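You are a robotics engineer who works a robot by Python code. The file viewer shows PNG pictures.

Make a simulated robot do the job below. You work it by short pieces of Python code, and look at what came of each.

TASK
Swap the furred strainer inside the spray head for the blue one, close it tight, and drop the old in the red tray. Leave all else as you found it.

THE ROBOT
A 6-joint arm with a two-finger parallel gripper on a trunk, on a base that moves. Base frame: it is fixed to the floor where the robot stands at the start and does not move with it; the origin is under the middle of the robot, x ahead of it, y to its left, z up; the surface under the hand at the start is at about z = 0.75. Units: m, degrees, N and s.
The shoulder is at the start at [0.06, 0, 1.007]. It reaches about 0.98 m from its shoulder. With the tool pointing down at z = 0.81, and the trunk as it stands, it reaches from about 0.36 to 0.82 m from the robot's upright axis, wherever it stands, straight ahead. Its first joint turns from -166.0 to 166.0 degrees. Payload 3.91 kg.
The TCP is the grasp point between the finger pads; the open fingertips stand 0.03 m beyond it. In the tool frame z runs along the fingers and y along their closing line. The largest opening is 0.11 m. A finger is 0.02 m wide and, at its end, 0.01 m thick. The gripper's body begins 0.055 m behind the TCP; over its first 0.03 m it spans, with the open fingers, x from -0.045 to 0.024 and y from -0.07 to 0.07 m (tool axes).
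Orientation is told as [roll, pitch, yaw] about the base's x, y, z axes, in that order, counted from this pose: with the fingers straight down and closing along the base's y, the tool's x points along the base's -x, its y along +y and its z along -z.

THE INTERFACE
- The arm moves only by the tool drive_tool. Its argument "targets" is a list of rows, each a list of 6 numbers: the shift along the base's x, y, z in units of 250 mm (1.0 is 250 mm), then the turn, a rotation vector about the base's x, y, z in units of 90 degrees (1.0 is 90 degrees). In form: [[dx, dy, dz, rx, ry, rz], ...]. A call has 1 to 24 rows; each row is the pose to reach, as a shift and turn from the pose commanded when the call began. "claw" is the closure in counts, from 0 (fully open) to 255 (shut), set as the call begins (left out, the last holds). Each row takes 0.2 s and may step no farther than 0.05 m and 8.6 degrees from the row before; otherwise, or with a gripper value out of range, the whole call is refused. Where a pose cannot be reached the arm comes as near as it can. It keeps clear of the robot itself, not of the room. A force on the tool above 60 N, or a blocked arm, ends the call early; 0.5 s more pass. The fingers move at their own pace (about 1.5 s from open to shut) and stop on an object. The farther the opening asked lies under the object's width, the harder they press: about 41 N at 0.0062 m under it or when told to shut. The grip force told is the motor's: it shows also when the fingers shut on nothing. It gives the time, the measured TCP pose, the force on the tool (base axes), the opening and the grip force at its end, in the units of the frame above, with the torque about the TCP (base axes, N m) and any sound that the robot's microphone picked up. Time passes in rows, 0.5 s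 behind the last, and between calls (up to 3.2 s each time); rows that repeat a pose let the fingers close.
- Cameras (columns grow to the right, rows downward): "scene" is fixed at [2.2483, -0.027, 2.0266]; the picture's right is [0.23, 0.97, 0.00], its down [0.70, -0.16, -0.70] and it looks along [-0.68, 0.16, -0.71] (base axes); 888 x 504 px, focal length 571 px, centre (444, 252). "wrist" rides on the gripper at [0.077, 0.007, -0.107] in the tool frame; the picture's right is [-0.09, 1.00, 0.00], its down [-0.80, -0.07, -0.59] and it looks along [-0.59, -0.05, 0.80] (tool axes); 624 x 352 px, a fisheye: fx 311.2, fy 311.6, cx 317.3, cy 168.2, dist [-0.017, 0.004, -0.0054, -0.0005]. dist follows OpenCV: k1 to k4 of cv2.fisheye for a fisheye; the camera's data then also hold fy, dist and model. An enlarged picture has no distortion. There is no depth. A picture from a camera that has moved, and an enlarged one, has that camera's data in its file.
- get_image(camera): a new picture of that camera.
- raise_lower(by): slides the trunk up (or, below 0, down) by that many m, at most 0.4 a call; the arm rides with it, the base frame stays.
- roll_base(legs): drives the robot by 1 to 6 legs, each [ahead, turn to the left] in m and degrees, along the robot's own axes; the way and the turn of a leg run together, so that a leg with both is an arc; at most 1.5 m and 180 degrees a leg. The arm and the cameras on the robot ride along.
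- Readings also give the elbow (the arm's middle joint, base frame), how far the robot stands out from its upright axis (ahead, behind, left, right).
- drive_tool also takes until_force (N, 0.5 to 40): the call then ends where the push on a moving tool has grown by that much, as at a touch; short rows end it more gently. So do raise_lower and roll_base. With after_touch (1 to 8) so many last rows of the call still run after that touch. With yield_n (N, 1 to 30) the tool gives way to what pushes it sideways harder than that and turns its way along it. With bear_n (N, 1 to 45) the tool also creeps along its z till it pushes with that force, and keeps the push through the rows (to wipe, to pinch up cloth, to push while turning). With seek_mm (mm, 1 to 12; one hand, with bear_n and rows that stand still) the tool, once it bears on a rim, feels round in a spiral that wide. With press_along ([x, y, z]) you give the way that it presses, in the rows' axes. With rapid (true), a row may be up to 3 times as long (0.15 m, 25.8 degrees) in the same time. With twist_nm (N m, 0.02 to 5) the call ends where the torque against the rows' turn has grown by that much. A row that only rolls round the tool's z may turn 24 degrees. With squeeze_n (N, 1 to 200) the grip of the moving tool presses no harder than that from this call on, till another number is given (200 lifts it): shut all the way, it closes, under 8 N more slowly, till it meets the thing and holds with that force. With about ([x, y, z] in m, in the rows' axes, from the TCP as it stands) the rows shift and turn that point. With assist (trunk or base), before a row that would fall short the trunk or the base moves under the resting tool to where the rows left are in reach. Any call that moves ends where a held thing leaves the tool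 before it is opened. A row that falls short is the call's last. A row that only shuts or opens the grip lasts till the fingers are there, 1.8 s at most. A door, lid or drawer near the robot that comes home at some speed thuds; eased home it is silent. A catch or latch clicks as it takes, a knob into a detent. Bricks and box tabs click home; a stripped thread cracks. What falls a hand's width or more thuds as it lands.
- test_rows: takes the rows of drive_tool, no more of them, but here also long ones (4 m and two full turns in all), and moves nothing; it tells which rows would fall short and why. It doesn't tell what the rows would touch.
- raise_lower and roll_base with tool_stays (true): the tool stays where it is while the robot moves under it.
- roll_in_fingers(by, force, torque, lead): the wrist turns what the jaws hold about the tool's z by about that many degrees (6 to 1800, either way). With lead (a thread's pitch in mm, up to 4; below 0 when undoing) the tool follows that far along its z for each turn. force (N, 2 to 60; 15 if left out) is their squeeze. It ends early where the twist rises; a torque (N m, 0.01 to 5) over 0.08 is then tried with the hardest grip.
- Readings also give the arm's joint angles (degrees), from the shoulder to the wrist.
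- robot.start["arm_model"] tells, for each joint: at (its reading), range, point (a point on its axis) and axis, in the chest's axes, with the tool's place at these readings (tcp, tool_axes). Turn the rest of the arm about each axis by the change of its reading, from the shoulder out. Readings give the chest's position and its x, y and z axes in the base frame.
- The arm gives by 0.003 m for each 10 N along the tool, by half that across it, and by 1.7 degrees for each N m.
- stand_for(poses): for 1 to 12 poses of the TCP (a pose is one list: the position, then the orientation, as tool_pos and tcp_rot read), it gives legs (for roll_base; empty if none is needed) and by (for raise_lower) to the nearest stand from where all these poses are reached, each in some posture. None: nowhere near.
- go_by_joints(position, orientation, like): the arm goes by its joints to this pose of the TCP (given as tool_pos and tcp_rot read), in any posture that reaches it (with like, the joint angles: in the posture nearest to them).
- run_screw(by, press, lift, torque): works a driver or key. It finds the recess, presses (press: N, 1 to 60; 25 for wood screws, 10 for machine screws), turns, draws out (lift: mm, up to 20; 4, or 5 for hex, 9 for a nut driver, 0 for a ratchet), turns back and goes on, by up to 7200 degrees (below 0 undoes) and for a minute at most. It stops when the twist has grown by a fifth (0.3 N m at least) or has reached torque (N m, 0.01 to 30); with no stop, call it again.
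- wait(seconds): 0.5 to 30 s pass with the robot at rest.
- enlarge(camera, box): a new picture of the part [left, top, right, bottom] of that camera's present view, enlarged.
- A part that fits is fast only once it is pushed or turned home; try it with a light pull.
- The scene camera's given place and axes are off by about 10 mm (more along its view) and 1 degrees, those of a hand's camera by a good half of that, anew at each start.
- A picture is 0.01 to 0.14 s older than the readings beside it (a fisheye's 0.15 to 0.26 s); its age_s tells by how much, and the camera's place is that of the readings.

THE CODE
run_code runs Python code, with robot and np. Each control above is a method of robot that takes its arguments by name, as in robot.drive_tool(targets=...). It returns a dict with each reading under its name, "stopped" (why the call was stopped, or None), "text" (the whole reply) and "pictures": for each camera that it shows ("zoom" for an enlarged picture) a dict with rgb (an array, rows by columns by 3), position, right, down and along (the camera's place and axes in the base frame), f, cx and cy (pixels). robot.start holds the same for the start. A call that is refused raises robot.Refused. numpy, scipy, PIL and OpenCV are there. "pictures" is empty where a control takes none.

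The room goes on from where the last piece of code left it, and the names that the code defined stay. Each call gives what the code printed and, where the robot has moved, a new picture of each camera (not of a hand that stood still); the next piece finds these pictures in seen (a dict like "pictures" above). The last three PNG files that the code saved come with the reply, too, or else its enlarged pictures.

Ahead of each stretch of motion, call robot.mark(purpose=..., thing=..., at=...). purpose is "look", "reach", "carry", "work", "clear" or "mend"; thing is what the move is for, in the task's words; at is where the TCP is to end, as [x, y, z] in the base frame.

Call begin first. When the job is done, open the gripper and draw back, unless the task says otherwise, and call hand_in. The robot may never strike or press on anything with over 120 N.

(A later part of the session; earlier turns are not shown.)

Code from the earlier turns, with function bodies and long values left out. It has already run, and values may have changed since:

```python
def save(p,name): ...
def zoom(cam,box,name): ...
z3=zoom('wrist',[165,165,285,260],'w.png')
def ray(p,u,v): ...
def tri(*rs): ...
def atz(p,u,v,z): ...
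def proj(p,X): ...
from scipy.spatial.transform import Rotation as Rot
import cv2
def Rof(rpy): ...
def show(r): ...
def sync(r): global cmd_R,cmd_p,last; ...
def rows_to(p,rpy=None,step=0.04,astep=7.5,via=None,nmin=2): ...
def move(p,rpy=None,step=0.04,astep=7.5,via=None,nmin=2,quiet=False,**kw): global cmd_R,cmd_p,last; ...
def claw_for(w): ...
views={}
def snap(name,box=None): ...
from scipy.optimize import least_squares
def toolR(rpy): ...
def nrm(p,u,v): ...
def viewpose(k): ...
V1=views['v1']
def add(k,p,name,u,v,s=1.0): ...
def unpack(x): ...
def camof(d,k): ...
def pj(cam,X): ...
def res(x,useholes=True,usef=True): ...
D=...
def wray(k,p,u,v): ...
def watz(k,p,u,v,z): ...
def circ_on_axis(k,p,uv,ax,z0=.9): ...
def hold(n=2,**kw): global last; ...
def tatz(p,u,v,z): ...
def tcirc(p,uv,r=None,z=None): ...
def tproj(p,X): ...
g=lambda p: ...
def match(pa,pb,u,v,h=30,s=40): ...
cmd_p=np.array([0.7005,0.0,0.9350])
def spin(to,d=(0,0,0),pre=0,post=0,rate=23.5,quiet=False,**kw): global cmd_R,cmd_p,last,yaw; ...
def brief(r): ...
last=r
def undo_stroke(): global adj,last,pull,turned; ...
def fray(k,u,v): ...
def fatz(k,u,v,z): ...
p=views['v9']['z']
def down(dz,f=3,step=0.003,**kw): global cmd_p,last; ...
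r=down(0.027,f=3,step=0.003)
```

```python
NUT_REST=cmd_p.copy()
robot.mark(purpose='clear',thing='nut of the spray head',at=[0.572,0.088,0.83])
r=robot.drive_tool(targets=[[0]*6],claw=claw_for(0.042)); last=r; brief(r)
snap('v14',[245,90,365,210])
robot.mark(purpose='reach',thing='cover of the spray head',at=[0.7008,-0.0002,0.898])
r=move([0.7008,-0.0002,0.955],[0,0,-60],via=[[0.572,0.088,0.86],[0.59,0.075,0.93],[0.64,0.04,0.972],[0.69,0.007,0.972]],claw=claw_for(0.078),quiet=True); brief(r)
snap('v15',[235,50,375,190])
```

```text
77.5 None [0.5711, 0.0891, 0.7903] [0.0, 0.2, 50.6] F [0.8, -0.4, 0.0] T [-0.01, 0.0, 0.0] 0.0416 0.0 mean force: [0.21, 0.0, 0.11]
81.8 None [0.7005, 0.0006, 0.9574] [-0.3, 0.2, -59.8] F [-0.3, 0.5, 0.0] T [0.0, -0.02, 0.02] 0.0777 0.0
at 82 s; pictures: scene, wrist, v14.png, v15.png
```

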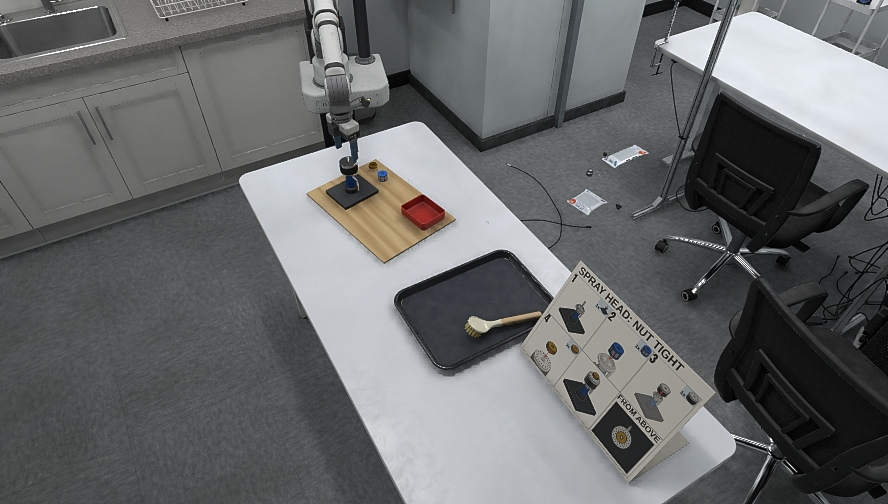

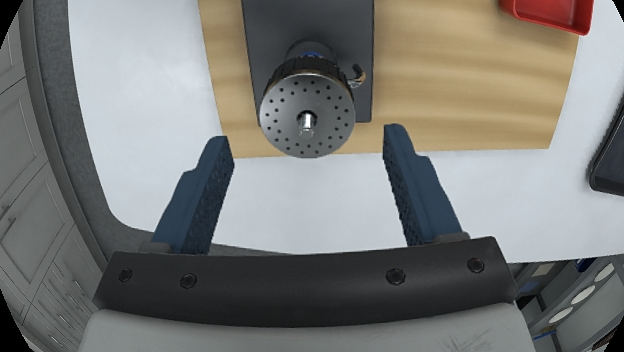

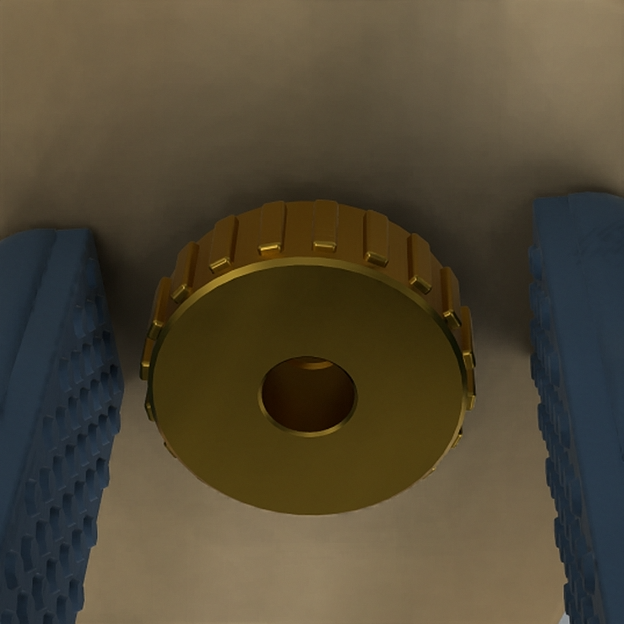

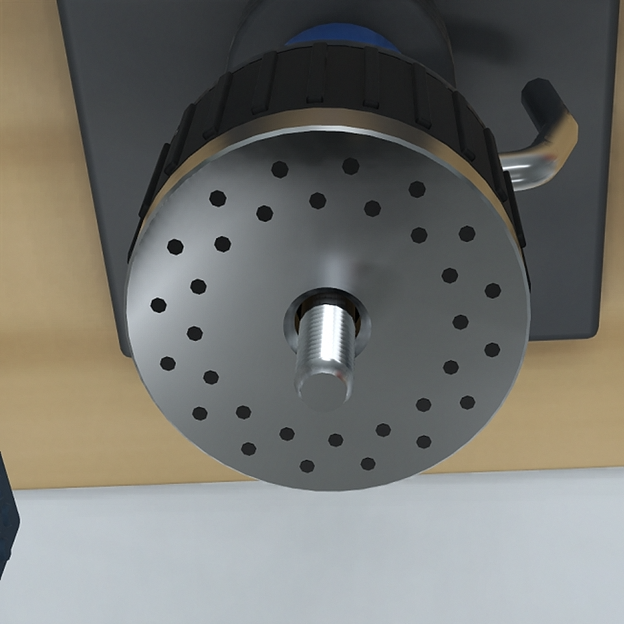

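```python
p=views['v15']['z']
o15=[(158.5,305),(175,247),(218,199),(280,169.5),(351,166.5),(417,189.5),(467,234),(492.5,290.5),(492,350),(467.5,402.5),(423.5,442),(368,464),(307,466),(248.5,449),(200,413.5),(167.5,363.5)]
print('outer',tcirc(p,o15,r=D['r'][0]))
r=move([0.7010,-0.0002,0.897],step=0.02,quiet=True); brief(r)
r=robot.drive_tool(targets=[[0]*6],claw=255,squeeze_n=15); last=r; brief(r)
snap('v16',[215,100,395,280]); views['v16']['s']=zoom('scene',[320,135,380,190],'s.png')
```

```text
outer (array([-2.3379, -0.2262, 62.2115]), np.float64(0.07))
83.2 None [0.7006, 0.0013, 0.8978] [-0.2, 0.1, -59.6] F [-0.4, 0.3, 1.1] T [0.01, 0.0, 0.01] 0.0777 0.1 
85.1 None [0.7002, 0.0009, 0.8981] [-0.3, 0.2, -59.6] F [-1.3, -0.4, 0.3] T [-0.01, 0.01, 0.04] 0.0579 12.1 mean force: [-0.21, 0.11, 0.44]
at 85 s; pictures: scene, wrist, v16.png, s.png
```

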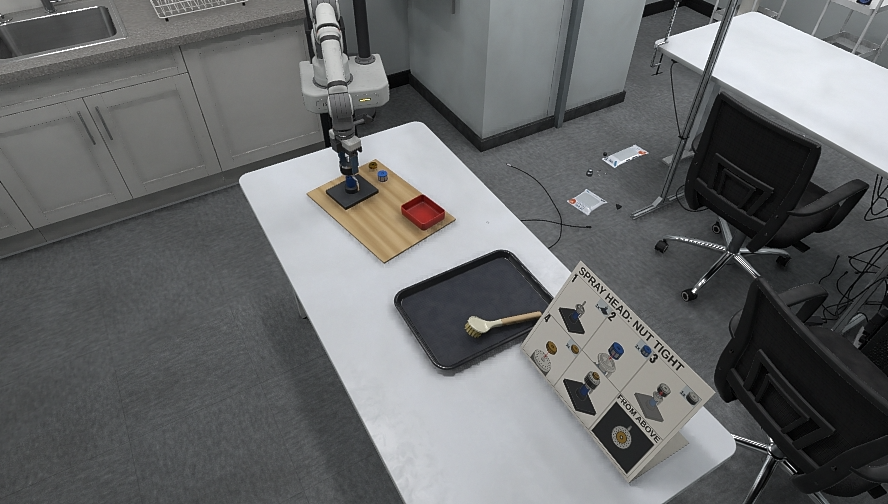

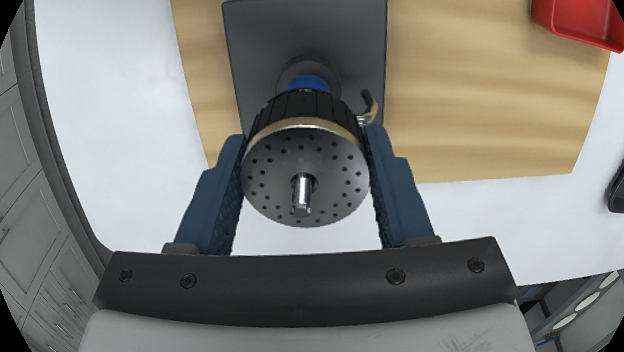

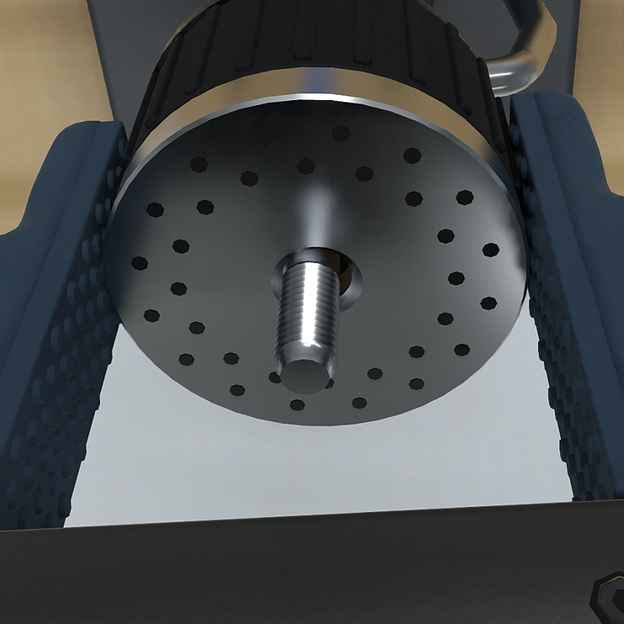

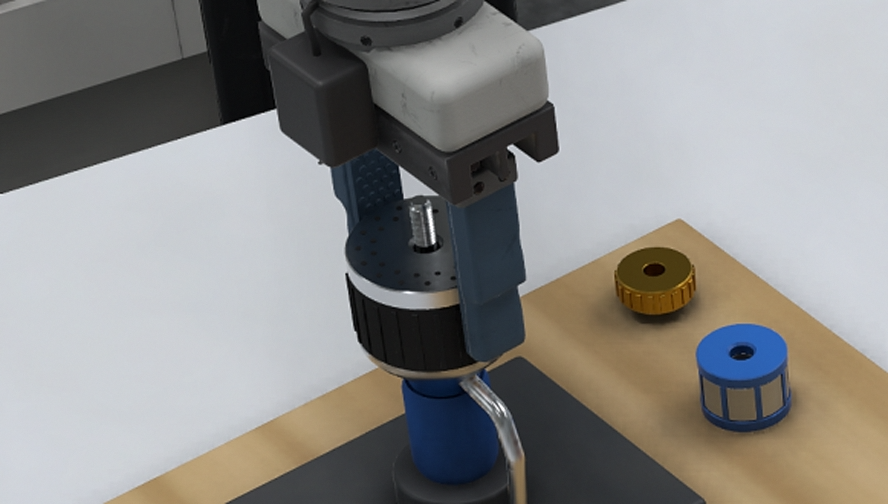

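```python
COVER_ON=cmd_p.copy()
robot.mark(purpose='carry',thing='cover of the spray head',at=[0.725,0.16,0.798])
r=move(cmd_p+[-0.0004,-0.0003,0.012],step=0.005,until_force=8,quiet=True); brief(r)
if not r['stopped']:
    r=move(cmd_p+[0,0,0.063],step=0.02,quiet=True); brief(r)
snap('v17',[215,40,395,220]); views['v17']['s']=zoom('scene',[315,125,385,190],'s.png')
```

```text
86.3 None [0.6998, 0.0003, 0.9101] [-0.3, 0.2, -59.6] F [-0.7, 0.0, -0.9] T [-0.01, 0.0, 0.02] 0.0579 12.5 
87.8 None [0.7016, 0.0001, 0.9736] [-0.3, 0.2, -59.6] F [-0.3, 1.0, -2.0] T [0.04, 0.02, 0.04] 0.0579 12.6
at 88 s; pictures: scene, wrist, v17.png, s.png
```

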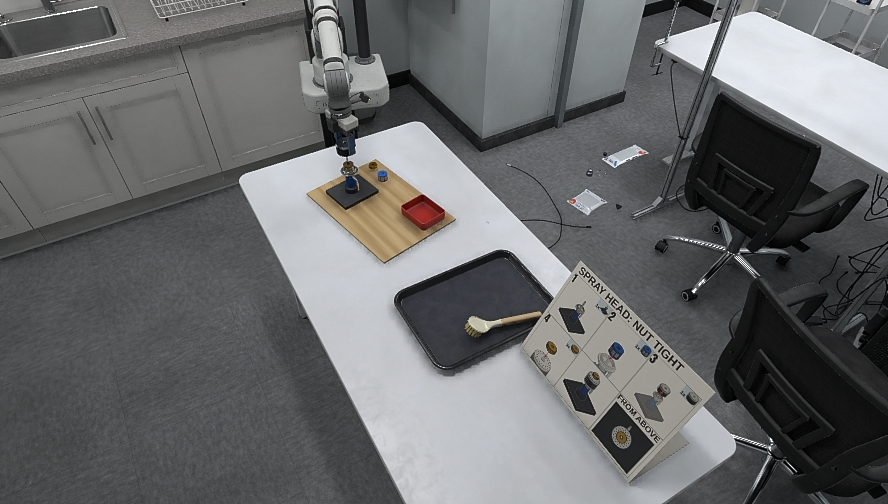

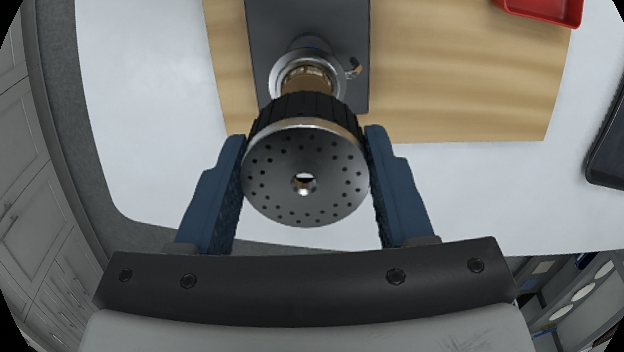

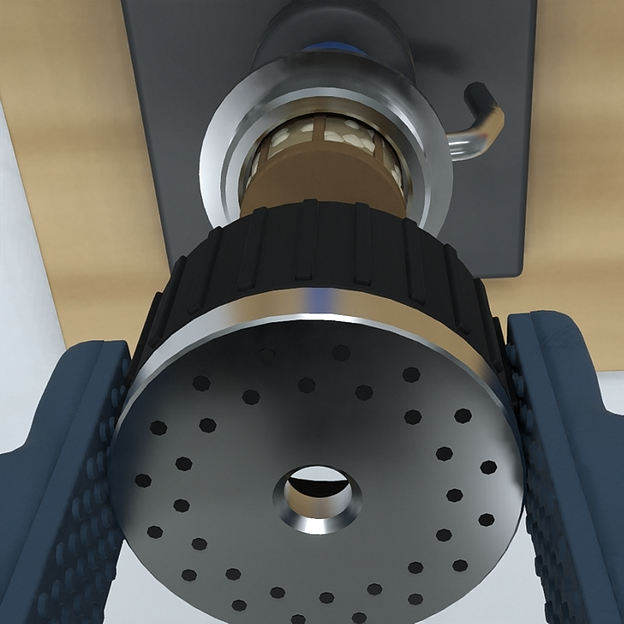

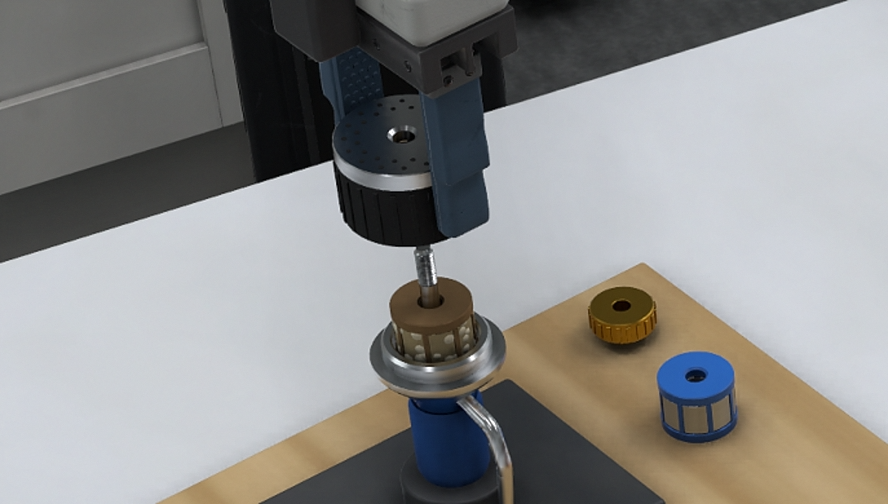

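```python
r=move([0.725,0.16,0.810],via=[[0.712,0.08,0.968],[0.723,0.145,0.925],[0.725,0.16,0.87]],quiet=True); brief(r)
r=down(0.021,f=3,step=0.003)
snap('v18',[215,100,395,280]); views['v18']['s']=zoom('scene',[322,148,377,193],'s.png')
```

```text
90.3 None [0.7223, 0.1599, 0.8109] [-0.3, 0.2, -59.6] F [0.3, -0.8, -0.8] T [0.0, -0.01, 0.04] 0.0579 12.2 
92.1 stopped in row 7: the force on the tool changed by as much as was asked; the commanded pose now lies on the row's line, as far along as the tool got [0.7239, 0.1602, 0.7957] [-0.3, 0.2, -59.6] F [-0.1, -0.2, -0.6] T [0.02, 0.04, 0.02] 0.0579 12.0 stopped in row 7: the force on the tool changed by as much as was asked; the commanded pose now lies on the row's line, as far along as the tool got
at 92 s; pictures: scene, wrist, v18.png, s.png
```

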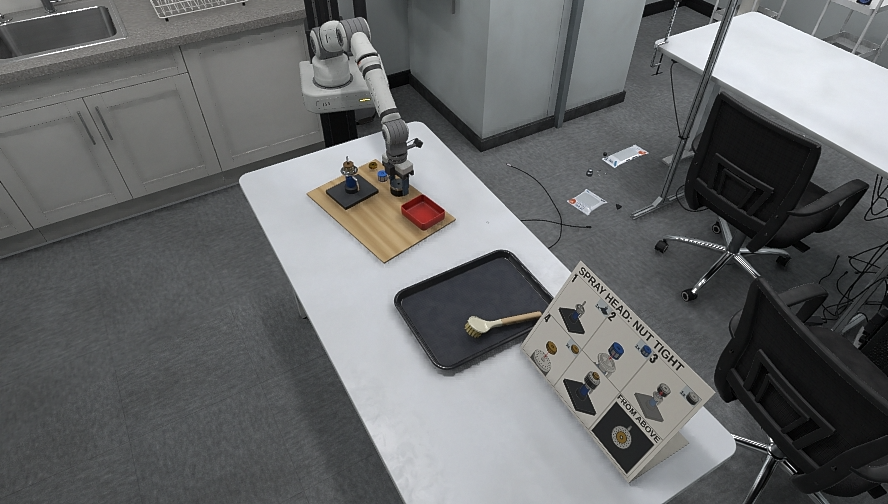

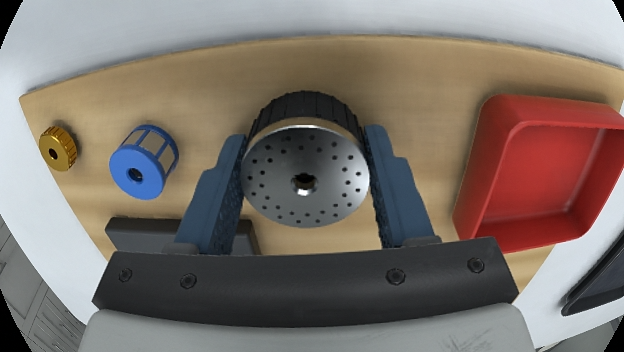

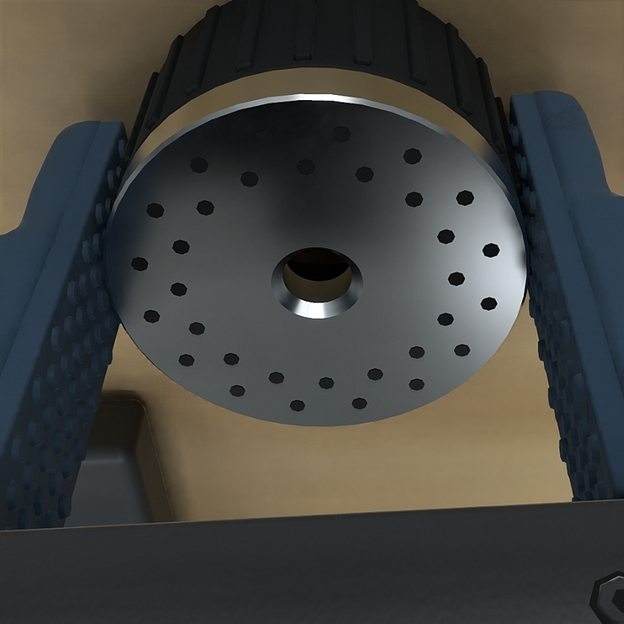

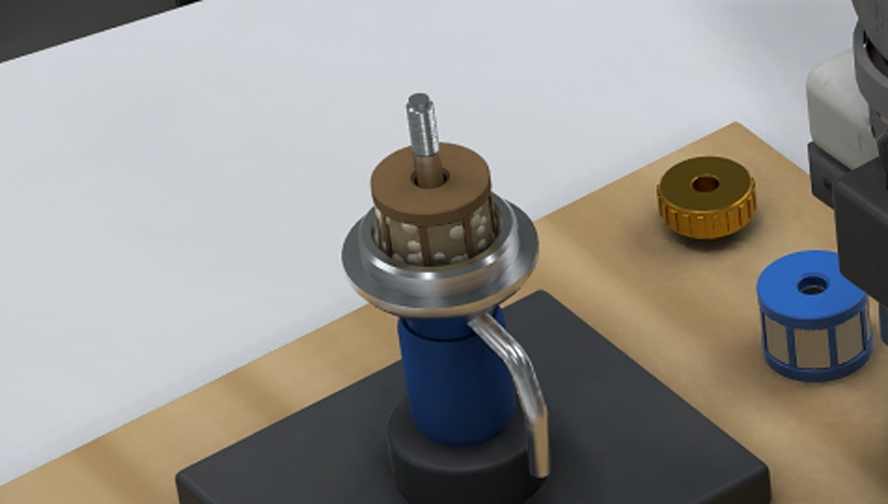

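```python
COVER_REST=cmd_p.copy()
views['v18']['b']=zoom('wrist',[100,115,190,205],'b.png')
robot.mark(purpose='clear',thing='cover of the spray head',at=[0.725,0.16,0.86])
r=robot.drive_tool(targets=[[0]*6],claw=claw_for(0.072)); last=r; brief(r)
snap('v19'); views['v19']['z']=robot.enlarge(camera='wrist',box=[215,100,395,280])['pictures']['zoom']
robot.mark(purpose='reach',thing='furred strainer',at=[0.7005,-0.0005,0.899])
r=move([0.7005,-0.0006,0.95],via=[[0.725,0.16,0.87],[0.722,0.14,0.93],[0.712,0.075,0.968],[0.702,0.01,0.968]],quiet=True); brief(r)
snap('v20',[245,55,365,175])
```

```text
92.9 None [0.7242, 0.1603, 0.7954] [-0.3, 0.2, -59.6] F [0.1, 0.1, -0.4] T [-0.03, -0.01, -0.03] 0.0717 0.2 mean force: [-0.07, 0.04, -0.22]
95.7 None [0.7014, -0.001, 0.9523] [-0.3, 0.2, -59.6] F [0.3, 0.7, 0.3] T [0.0, -0.01, 0.01] 0.0717 0.0
at 96 s; pictures: scene, wrist, b.png, v20.png
```

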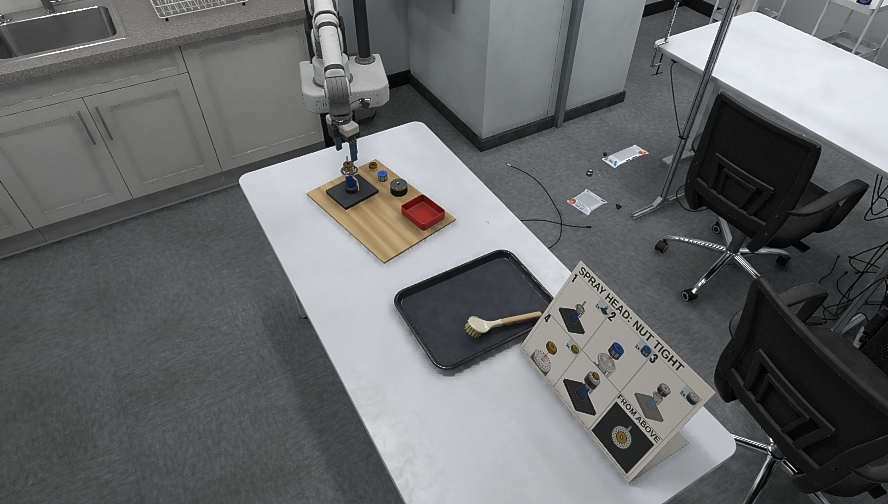

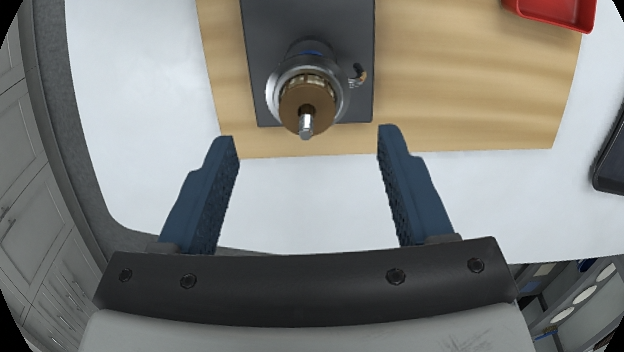

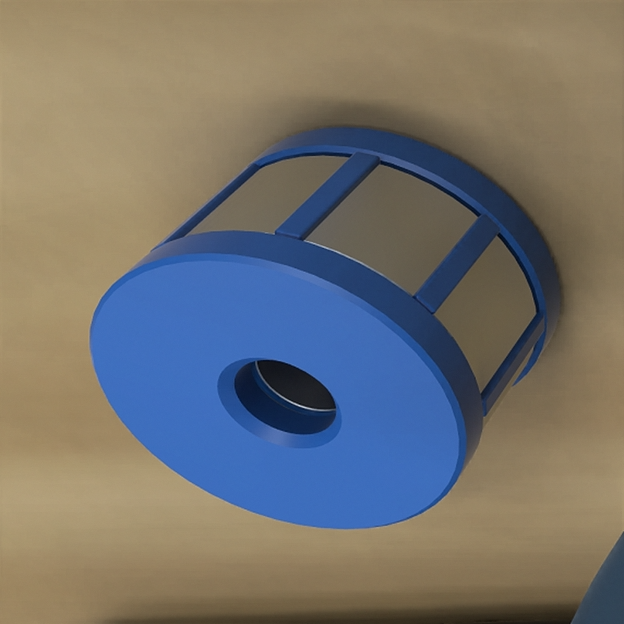

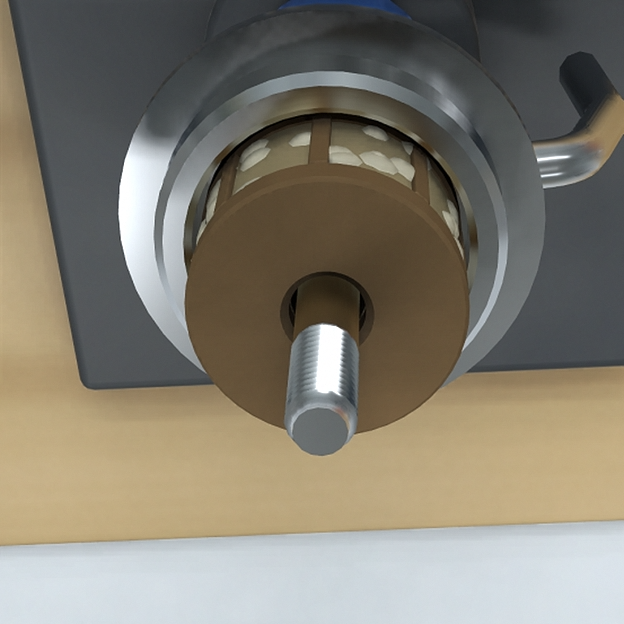

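```python
p=views['v20']['z']
st=tatz(p,320.5,431,0.9523-0.9132); print('stud',st)
def tcirc_ax(p,uv,ax):
    s=least_squares(lambda x:[np.linalg.norm(tatz(p,u,v,x[0])[:2]-ax)-x[1] for u,v in uv],[.06,.02],x_scale=.001);return s.x*1000,np.abs(s.fun).max()*1000
print('strainer top',tcirc_ax(p,[(325,181),(186,312),(466,312),(290,429),(360,432)],st[:2]))
print('rim in',tcirc_ax(p,[(330,87),(163,232),(498,236)],st[:2]))
print('flange',tcirc_ax(p,[(330,6),(118,208),(545,212)],st[:2]))
print('blue',tri(wray('v18',views['v18']['b'],280,403),wray('v6',views['v6']['z'],400.5,492),wray('v1',V1['c'],317,349)))
print('blue circ',tcirc(views['v18']['b'],[(90,338),(140,272),(200,258),(300,277),(400,338),(460,440),(350,528),(220,498),(120,415)],z=0.0105))
print('tray',[fatz('v18',u,v,.797) for u,v in [(512,121),(468,254),(583,235)]])
for P,rpy in [([0.84,0.195,0.815],[0,0,-60]),([0.85,0.195,0.81],(Rot.from_rotvec([4,-17,0],degrees=True)*Rof([0,0,-60])).as_euler('xyz',degrees=True)),([0.85,0.195,0.81],(Rot.from_rotvec([3,-12,0],degrees=True)*Rof([0,0,-60])).as_euler('xyz',degrees=True))]:
    print(rpy,robot.test_rows(targets=[[float(a) for a in x] for x in rows_to(P,rpy)])['text'])
```

```text
stud [ 0.0005 -0.0004  0.0391]
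strainer top (array([66.5569, 16.9151]), np.float64(0.13698776240941152))
rim in (array([84.0347, 21.8543]), np.float64(0.26348088967179106))
flange (array([93.3349, 28.8164]), np.float64(0.24113855368991174))
blue (array([0.6458, 0.1139, 0.7836]), [np.float64(0.001624589549679788), np.float64(0.0004101417473679073), np.float64(0.0016613576020015983)])
blue circ (array([  2.5878, -89.2773,  16.4221]), np.float64(0.3))
tray [array([0.7868, 0.2284, 0.797 ]), array([0.8313, 0.1535, 0.797 ]), array([0.9253, 0.2013, 0.797 ])]
[0, 0, -60] would fall short: row 8, 9, 10 (row 8: the arm is stretched; short by 0.009 m and 0.0 degrees; no clear posture reaches the last pose from here; it does with the base 0.1 m ahead and 0.0 to the left; it does with the tool turned by [15.0, -26.0, 0.0] degrees about the base axes; with assist the robot looks for a place from which the rows are in reach)
[ 16.7649  -4.9645 -60.732 ] every row is in reach
[ 11.9062  -3.3775 -60.3523] every row is in reach
at 96 s; pictures: scene, wrist
```

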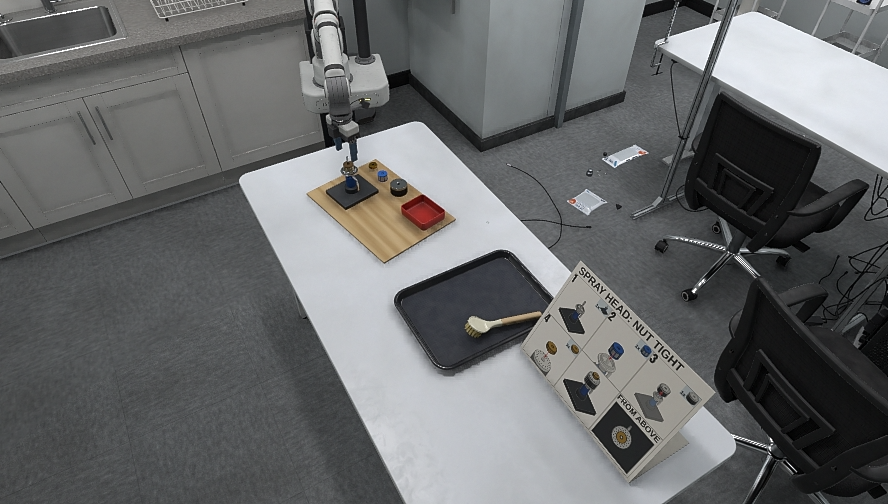

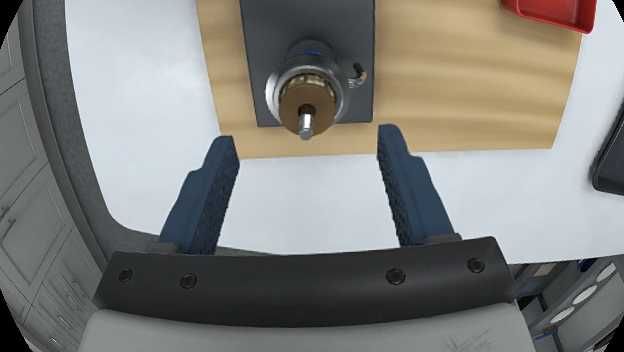

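```python
r=move([0.7004,-0.0006,0.9015],step=0.02,claw=claw_for(0.05),quiet=True); brief(r)
r=robot.drive_tool(targets=[[0]*6],claw=255,squeeze_n=15); last=r; brief(r)
snap('v21',[235,90,375,230]); STR_ON=cmd_p.copy()
robot.mark(purpose='carry',thing='furred strainer',at=[0.85,0.205,0.81])
r=move(cmd_p+[0,0,0.012],step=0.005,until_force=10,quiet=True); brief(r)
if not r['stopped']:
    r=move(cmd_p+[0,0,0.055],step=0.02,quiet=True); brief(r)
snap('v22',[215,40,395,220]); views['v22']['s']=zoom('scene',[315,125,385,190],'s.png')
```

```text
97.0 None [0.6995, -0.0004, 0.9029] [-0.1, 0.1, -59.6] F [0.4, 0.7, 0.3] T [-0.01, 0.02, -0.04] 0.0549 0.1 
99.0 None [0.6995, -0.0002, 0.9025] [-0.1, 0.2, -59.6] F [1.8, 0.5, 0.1] T [0.03, -0.07, 0.0] 0.0343 12.0 mean force: [0.51, 0.36, -0.03]
100.2 None [0.6993, -0.0004, 0.9147] [-0.2, 0.2, -59.6] F [0.2, 0.0, -0.3] T [0.0, 0.0, 0.01] 0.0343 12.1 
101.4 None [0.6984, -0.0021, 0.9706] [-0.1, 0.2, -59.6] F [-0.6, 0.9, -0.1] T [0.02, -0.01, -0.02] 0.0343 12.6
at 101 s; pictures: scene, wrist, v21.png, v22.png, s.png
```

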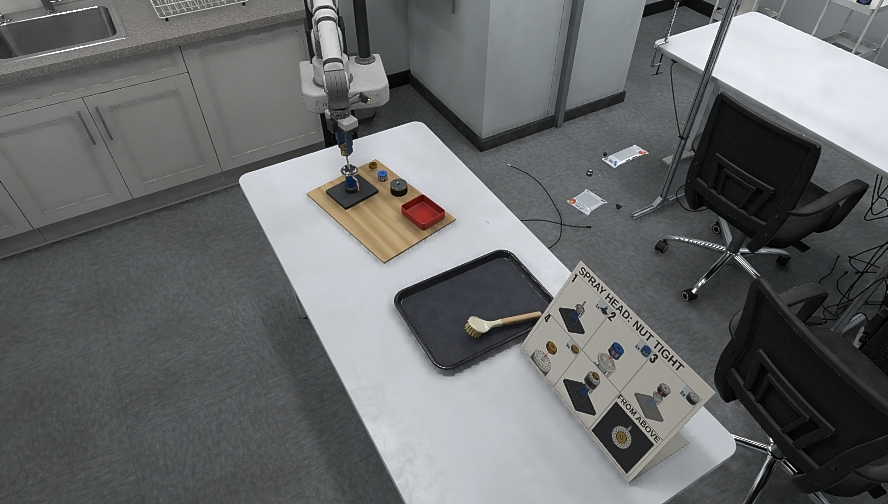

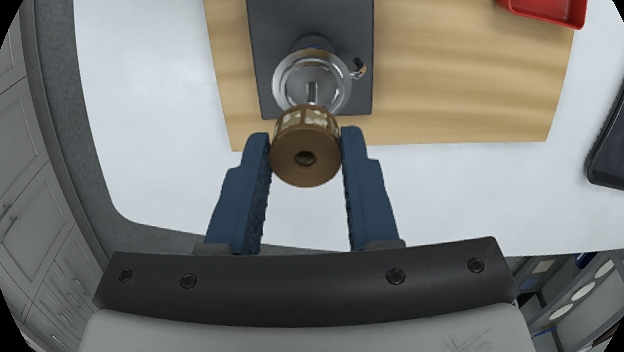

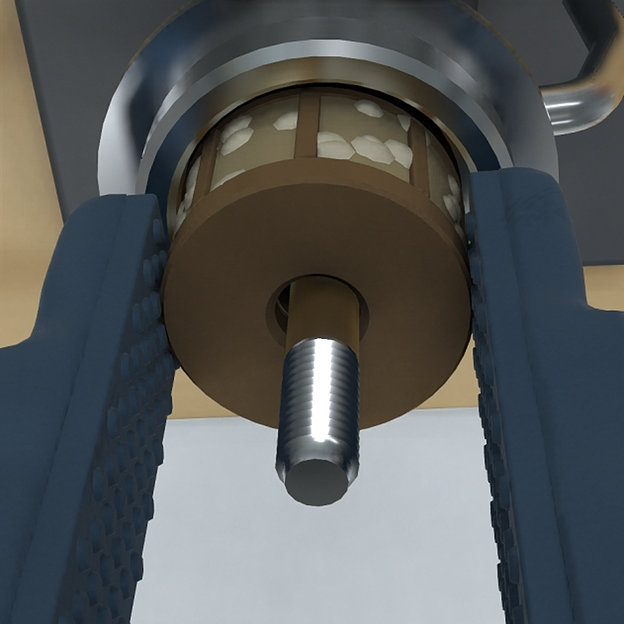

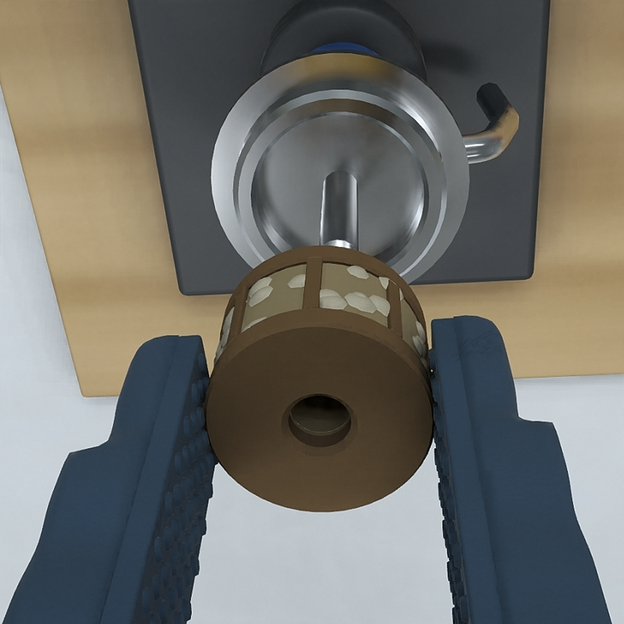

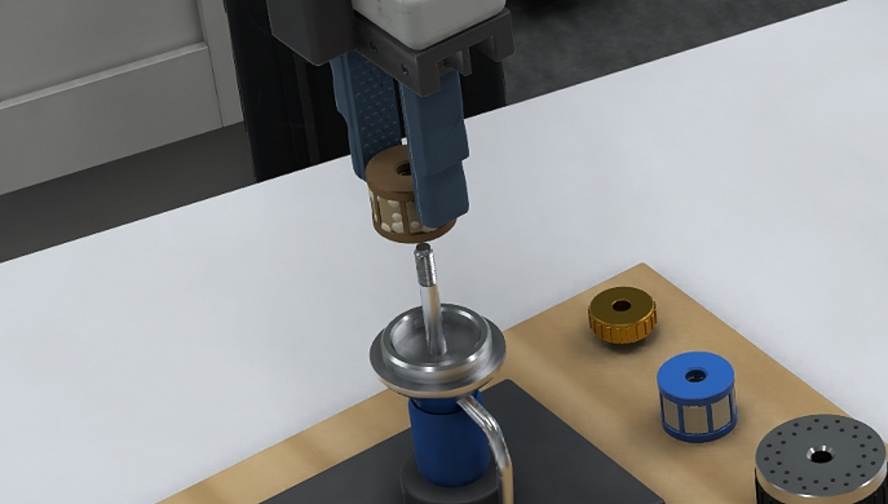

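```python
RT=(Rot.from_rotvec([3,-12,0],degrees=True)*Rof([0,0,-60])).as_euler('xyz',degrees=True)
via=[[0.76,0.08,0.965],[0.825,0.175,0.92]]
print(robot.test_rows(targets=[[float(a) for a in x] for x in rows_to([0.848,0.207,0.86],RT,via=via)])['text'])
r=move([0.848,0.207,0.86],RT,via=via,quiet=True); brief(r)
snap('v23',[195,20,415,240]); views['v23']['s']=zoom('scene',[385,165,465,235],'s.png')
```

```text
every row is in reach
103.9 None [0.8463, 0.2062, 0.861] [11.5, -3.4, -60.1] F [-1.1, 0.5, -0.2] T [0.0, 0.03, 0.0] 0.0343 11.8
at 104 s; pictures: scene, wrist, v23.png, s.png
```

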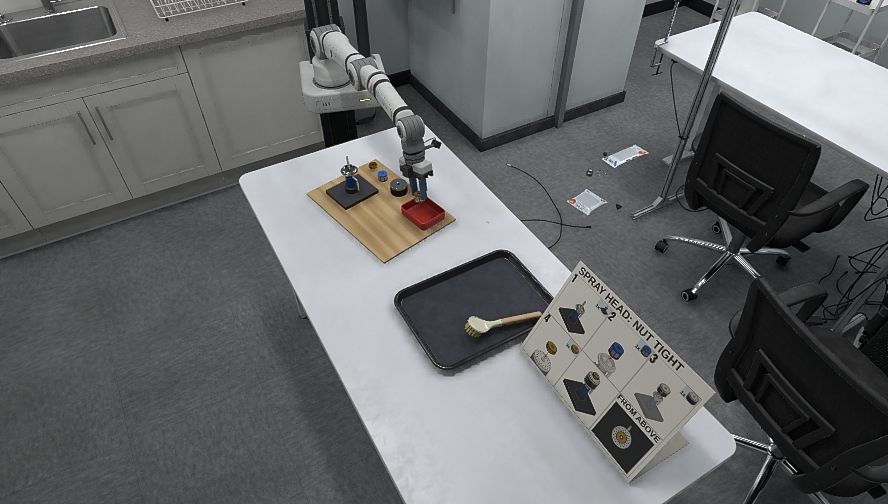

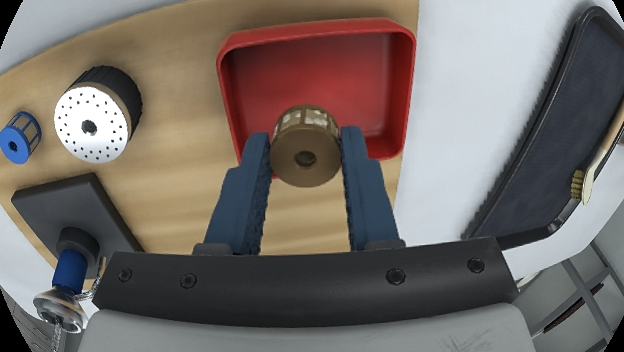

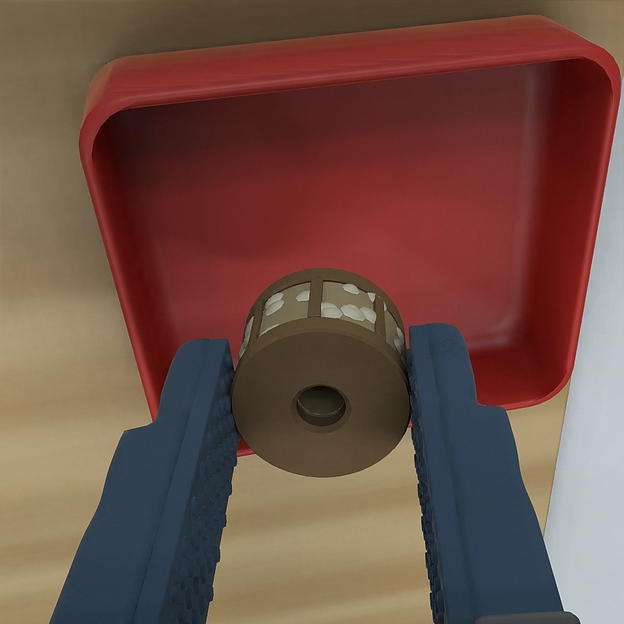

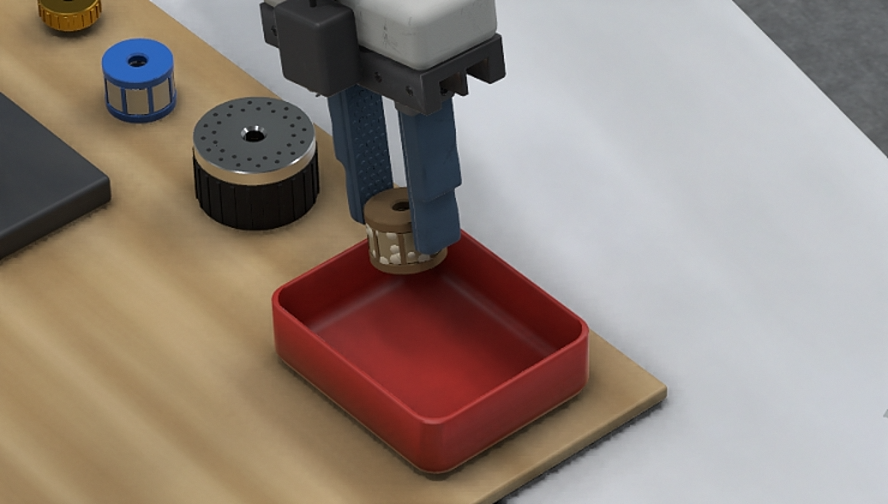

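```python
r=move([0.848,0.207,0.812],RT,step=0.02,quiet=True); brief(r)
robot.mark(purpose='clear',thing='furred strainer',at=[0.84,0.204,0.87])
r=robot.drive_tool(targets=[[0]*6],claw=claw_for(0.052)); last=r; brief(r)
robot.mark(purpose='reach',thing='blue strainer',at=[0.646,0.115,0.801])
r=move([0.646,0.115,0.83],[0,0,-60],via=[[0.84,0.204,0.86],[0.80,0.188,0.885],[0.69,0.135,0.885],[0.65,0.117,0.862]],quiet=True); brief(r)
snap('v24',[235,70,375,210]); views['v24']['s']=zoom('scene',[360,150,465,235],'s.png')
```

```text
105.2 None [0.848, 0.2061, 0.8129] [11.6, -3.4, -60.1] F [0.2, -1.0, -0.5] T [-0.03, 0.0, 0.02] 0.0343 12.0 
105.7 None [0.8484, 0.2062, 0.8126] [11.6, -3.4, -60.1] F [0.3, -0.4, 0.5] T [0.02, 0.0, 0.03] 0.0525 0.1 mean force: [-0.03, -0.26, -0.12]
108.3 None [0.6435, 0.1154, 0.832] [-0.2, -0.1, -59.6] F [-0.7, -0.2, -1.0] T [0.01, 0.01, -0.03] 0.0525 0.2
at 108 s; pictures: scene, wrist, v24.png, s.png
```

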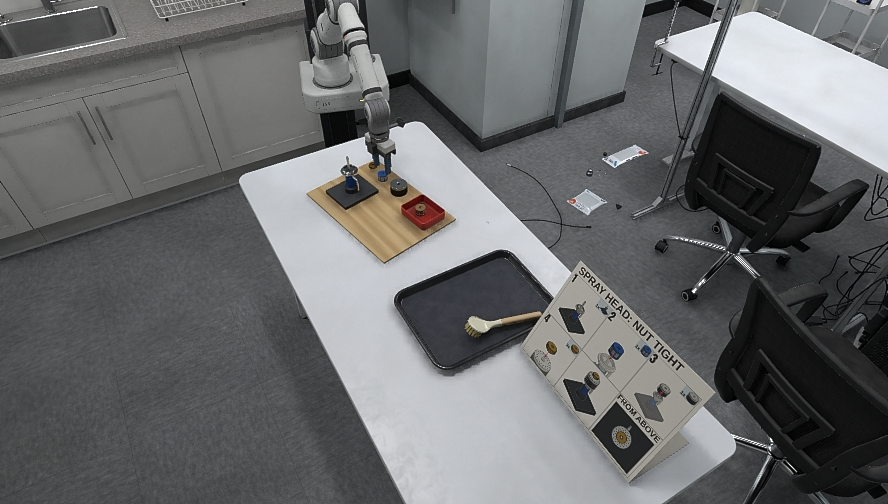

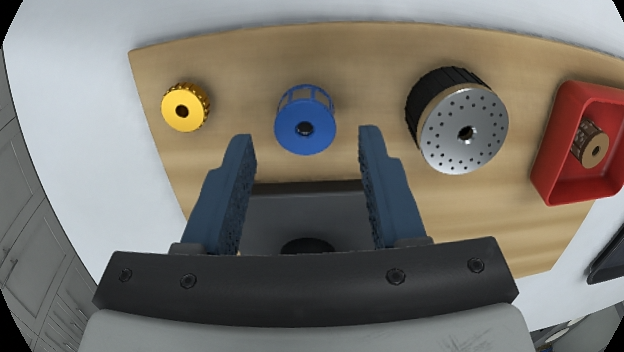

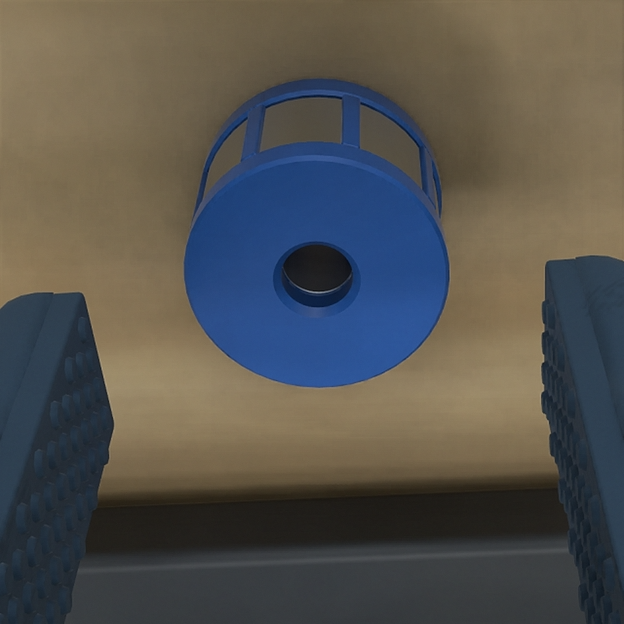

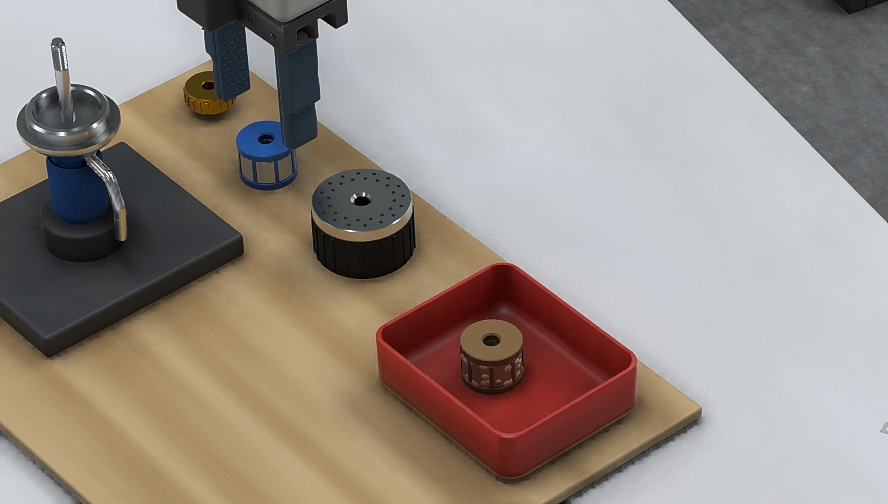

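```python
old=tcirc(views['v21']['z'],[(318,184),(166,306),(468,308),(270,426),(365,426)],r=.0168); print('old in hand',old)
b_=tcirc(views['v24']['z'],[(318,161),(186,273),(447,275),(317,386)],r=.0168); print('blue',b_)
print('stud v21',tatz(views['v21']['z'],316,482,0.9025-0.9132))
Rt=toolR([0,0,-60]); dlt=(b_[0]-old[0])/1000
tgt=cmd_p+Rt@dlt; print(tgt)
tgt[2]=0.8012
r=move(tgt,step=0.012,quiet=True); brief(r)
r=robot.drive_tool(targets=[[0]*6],claw=255,squeeze_n=15); last=r; brief(r)
snap('v25',[235,90,375,230])
```

```text
old in hand (array([-1.6611, -0.2664, 19.6466]), np.float64(0.1))
blue (array([-1.2829, -1.1034, 48.0085]), np.float64(0.14))
stud v21 [ 0.0012  0.0007 -0.0107]
[0.6451 0.1149 0.8016]
109.6 None [0.6451, 0.1161, 0.803] [-0.2, -0.1, -59.6] F [-0.1, -0.4, -0.5] T [-0.01, 0.0, -0.01] 0.0525 0.0 
111.8 None [0.6442, 0.1169, 0.8032] [-0.3, -0.1, -59.6] F [-0.4, 0.0, -0.3] T [-0.01, 0.01, 0.01] 0.0316 11.8 mean force: [-0.26, -0.1, 0.26]
at 112 s; pictures: scene, wrist, v25.png
```

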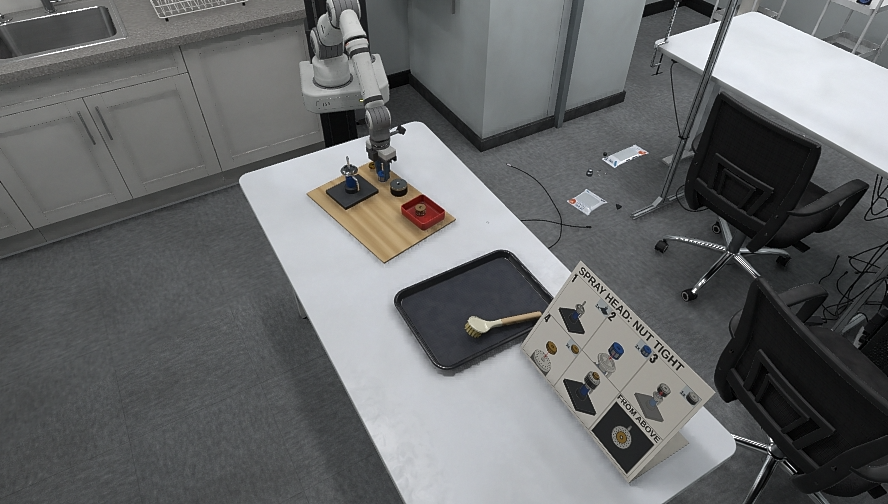

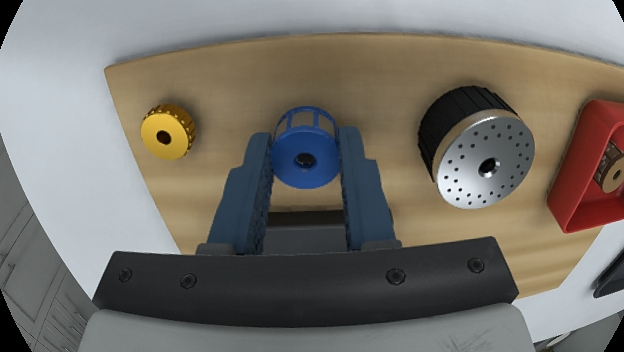

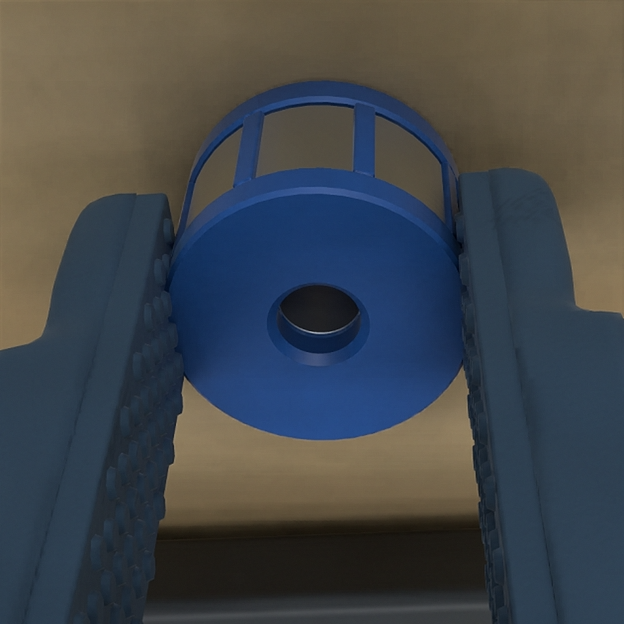

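```python
print('blue in hand',tcirc(views['v25']['z'],[(318,193),(230,218),(186,265),(400,213),(450,262),(320,439),(200,385),(450,378)],r=.0168))
robot.mark(purpose='carry',thing='blue strainer',at=[0.7004,0.0,0.901])
r=move([0.7005,0.0002,0.965],via=[[0.645,0.115,0.87],[0.652,0.10,0.94],[0.675,0.055,0.978],[0.698,0.006,0.978]],step=0.035,quiet=True); brief(r)
snap('v26',[245,50,365,170]); views['v26']['s']=zoom('scene',[320,133,375,183],'s.png')
```

```text
blue in hand (array([-3.6273, -0.0615, 20.8887]), np.float64(0.29))
114.5 None [0.6998, 0.0007, 0.967] [-0.3, -0.1, -59.6] F [-0.4, 0.0, -1.0] T [0.0, -0.02, -0.02] 0.0316 12.4
at 114 s; pictures: scene, wrist, v26.png, s.png
```

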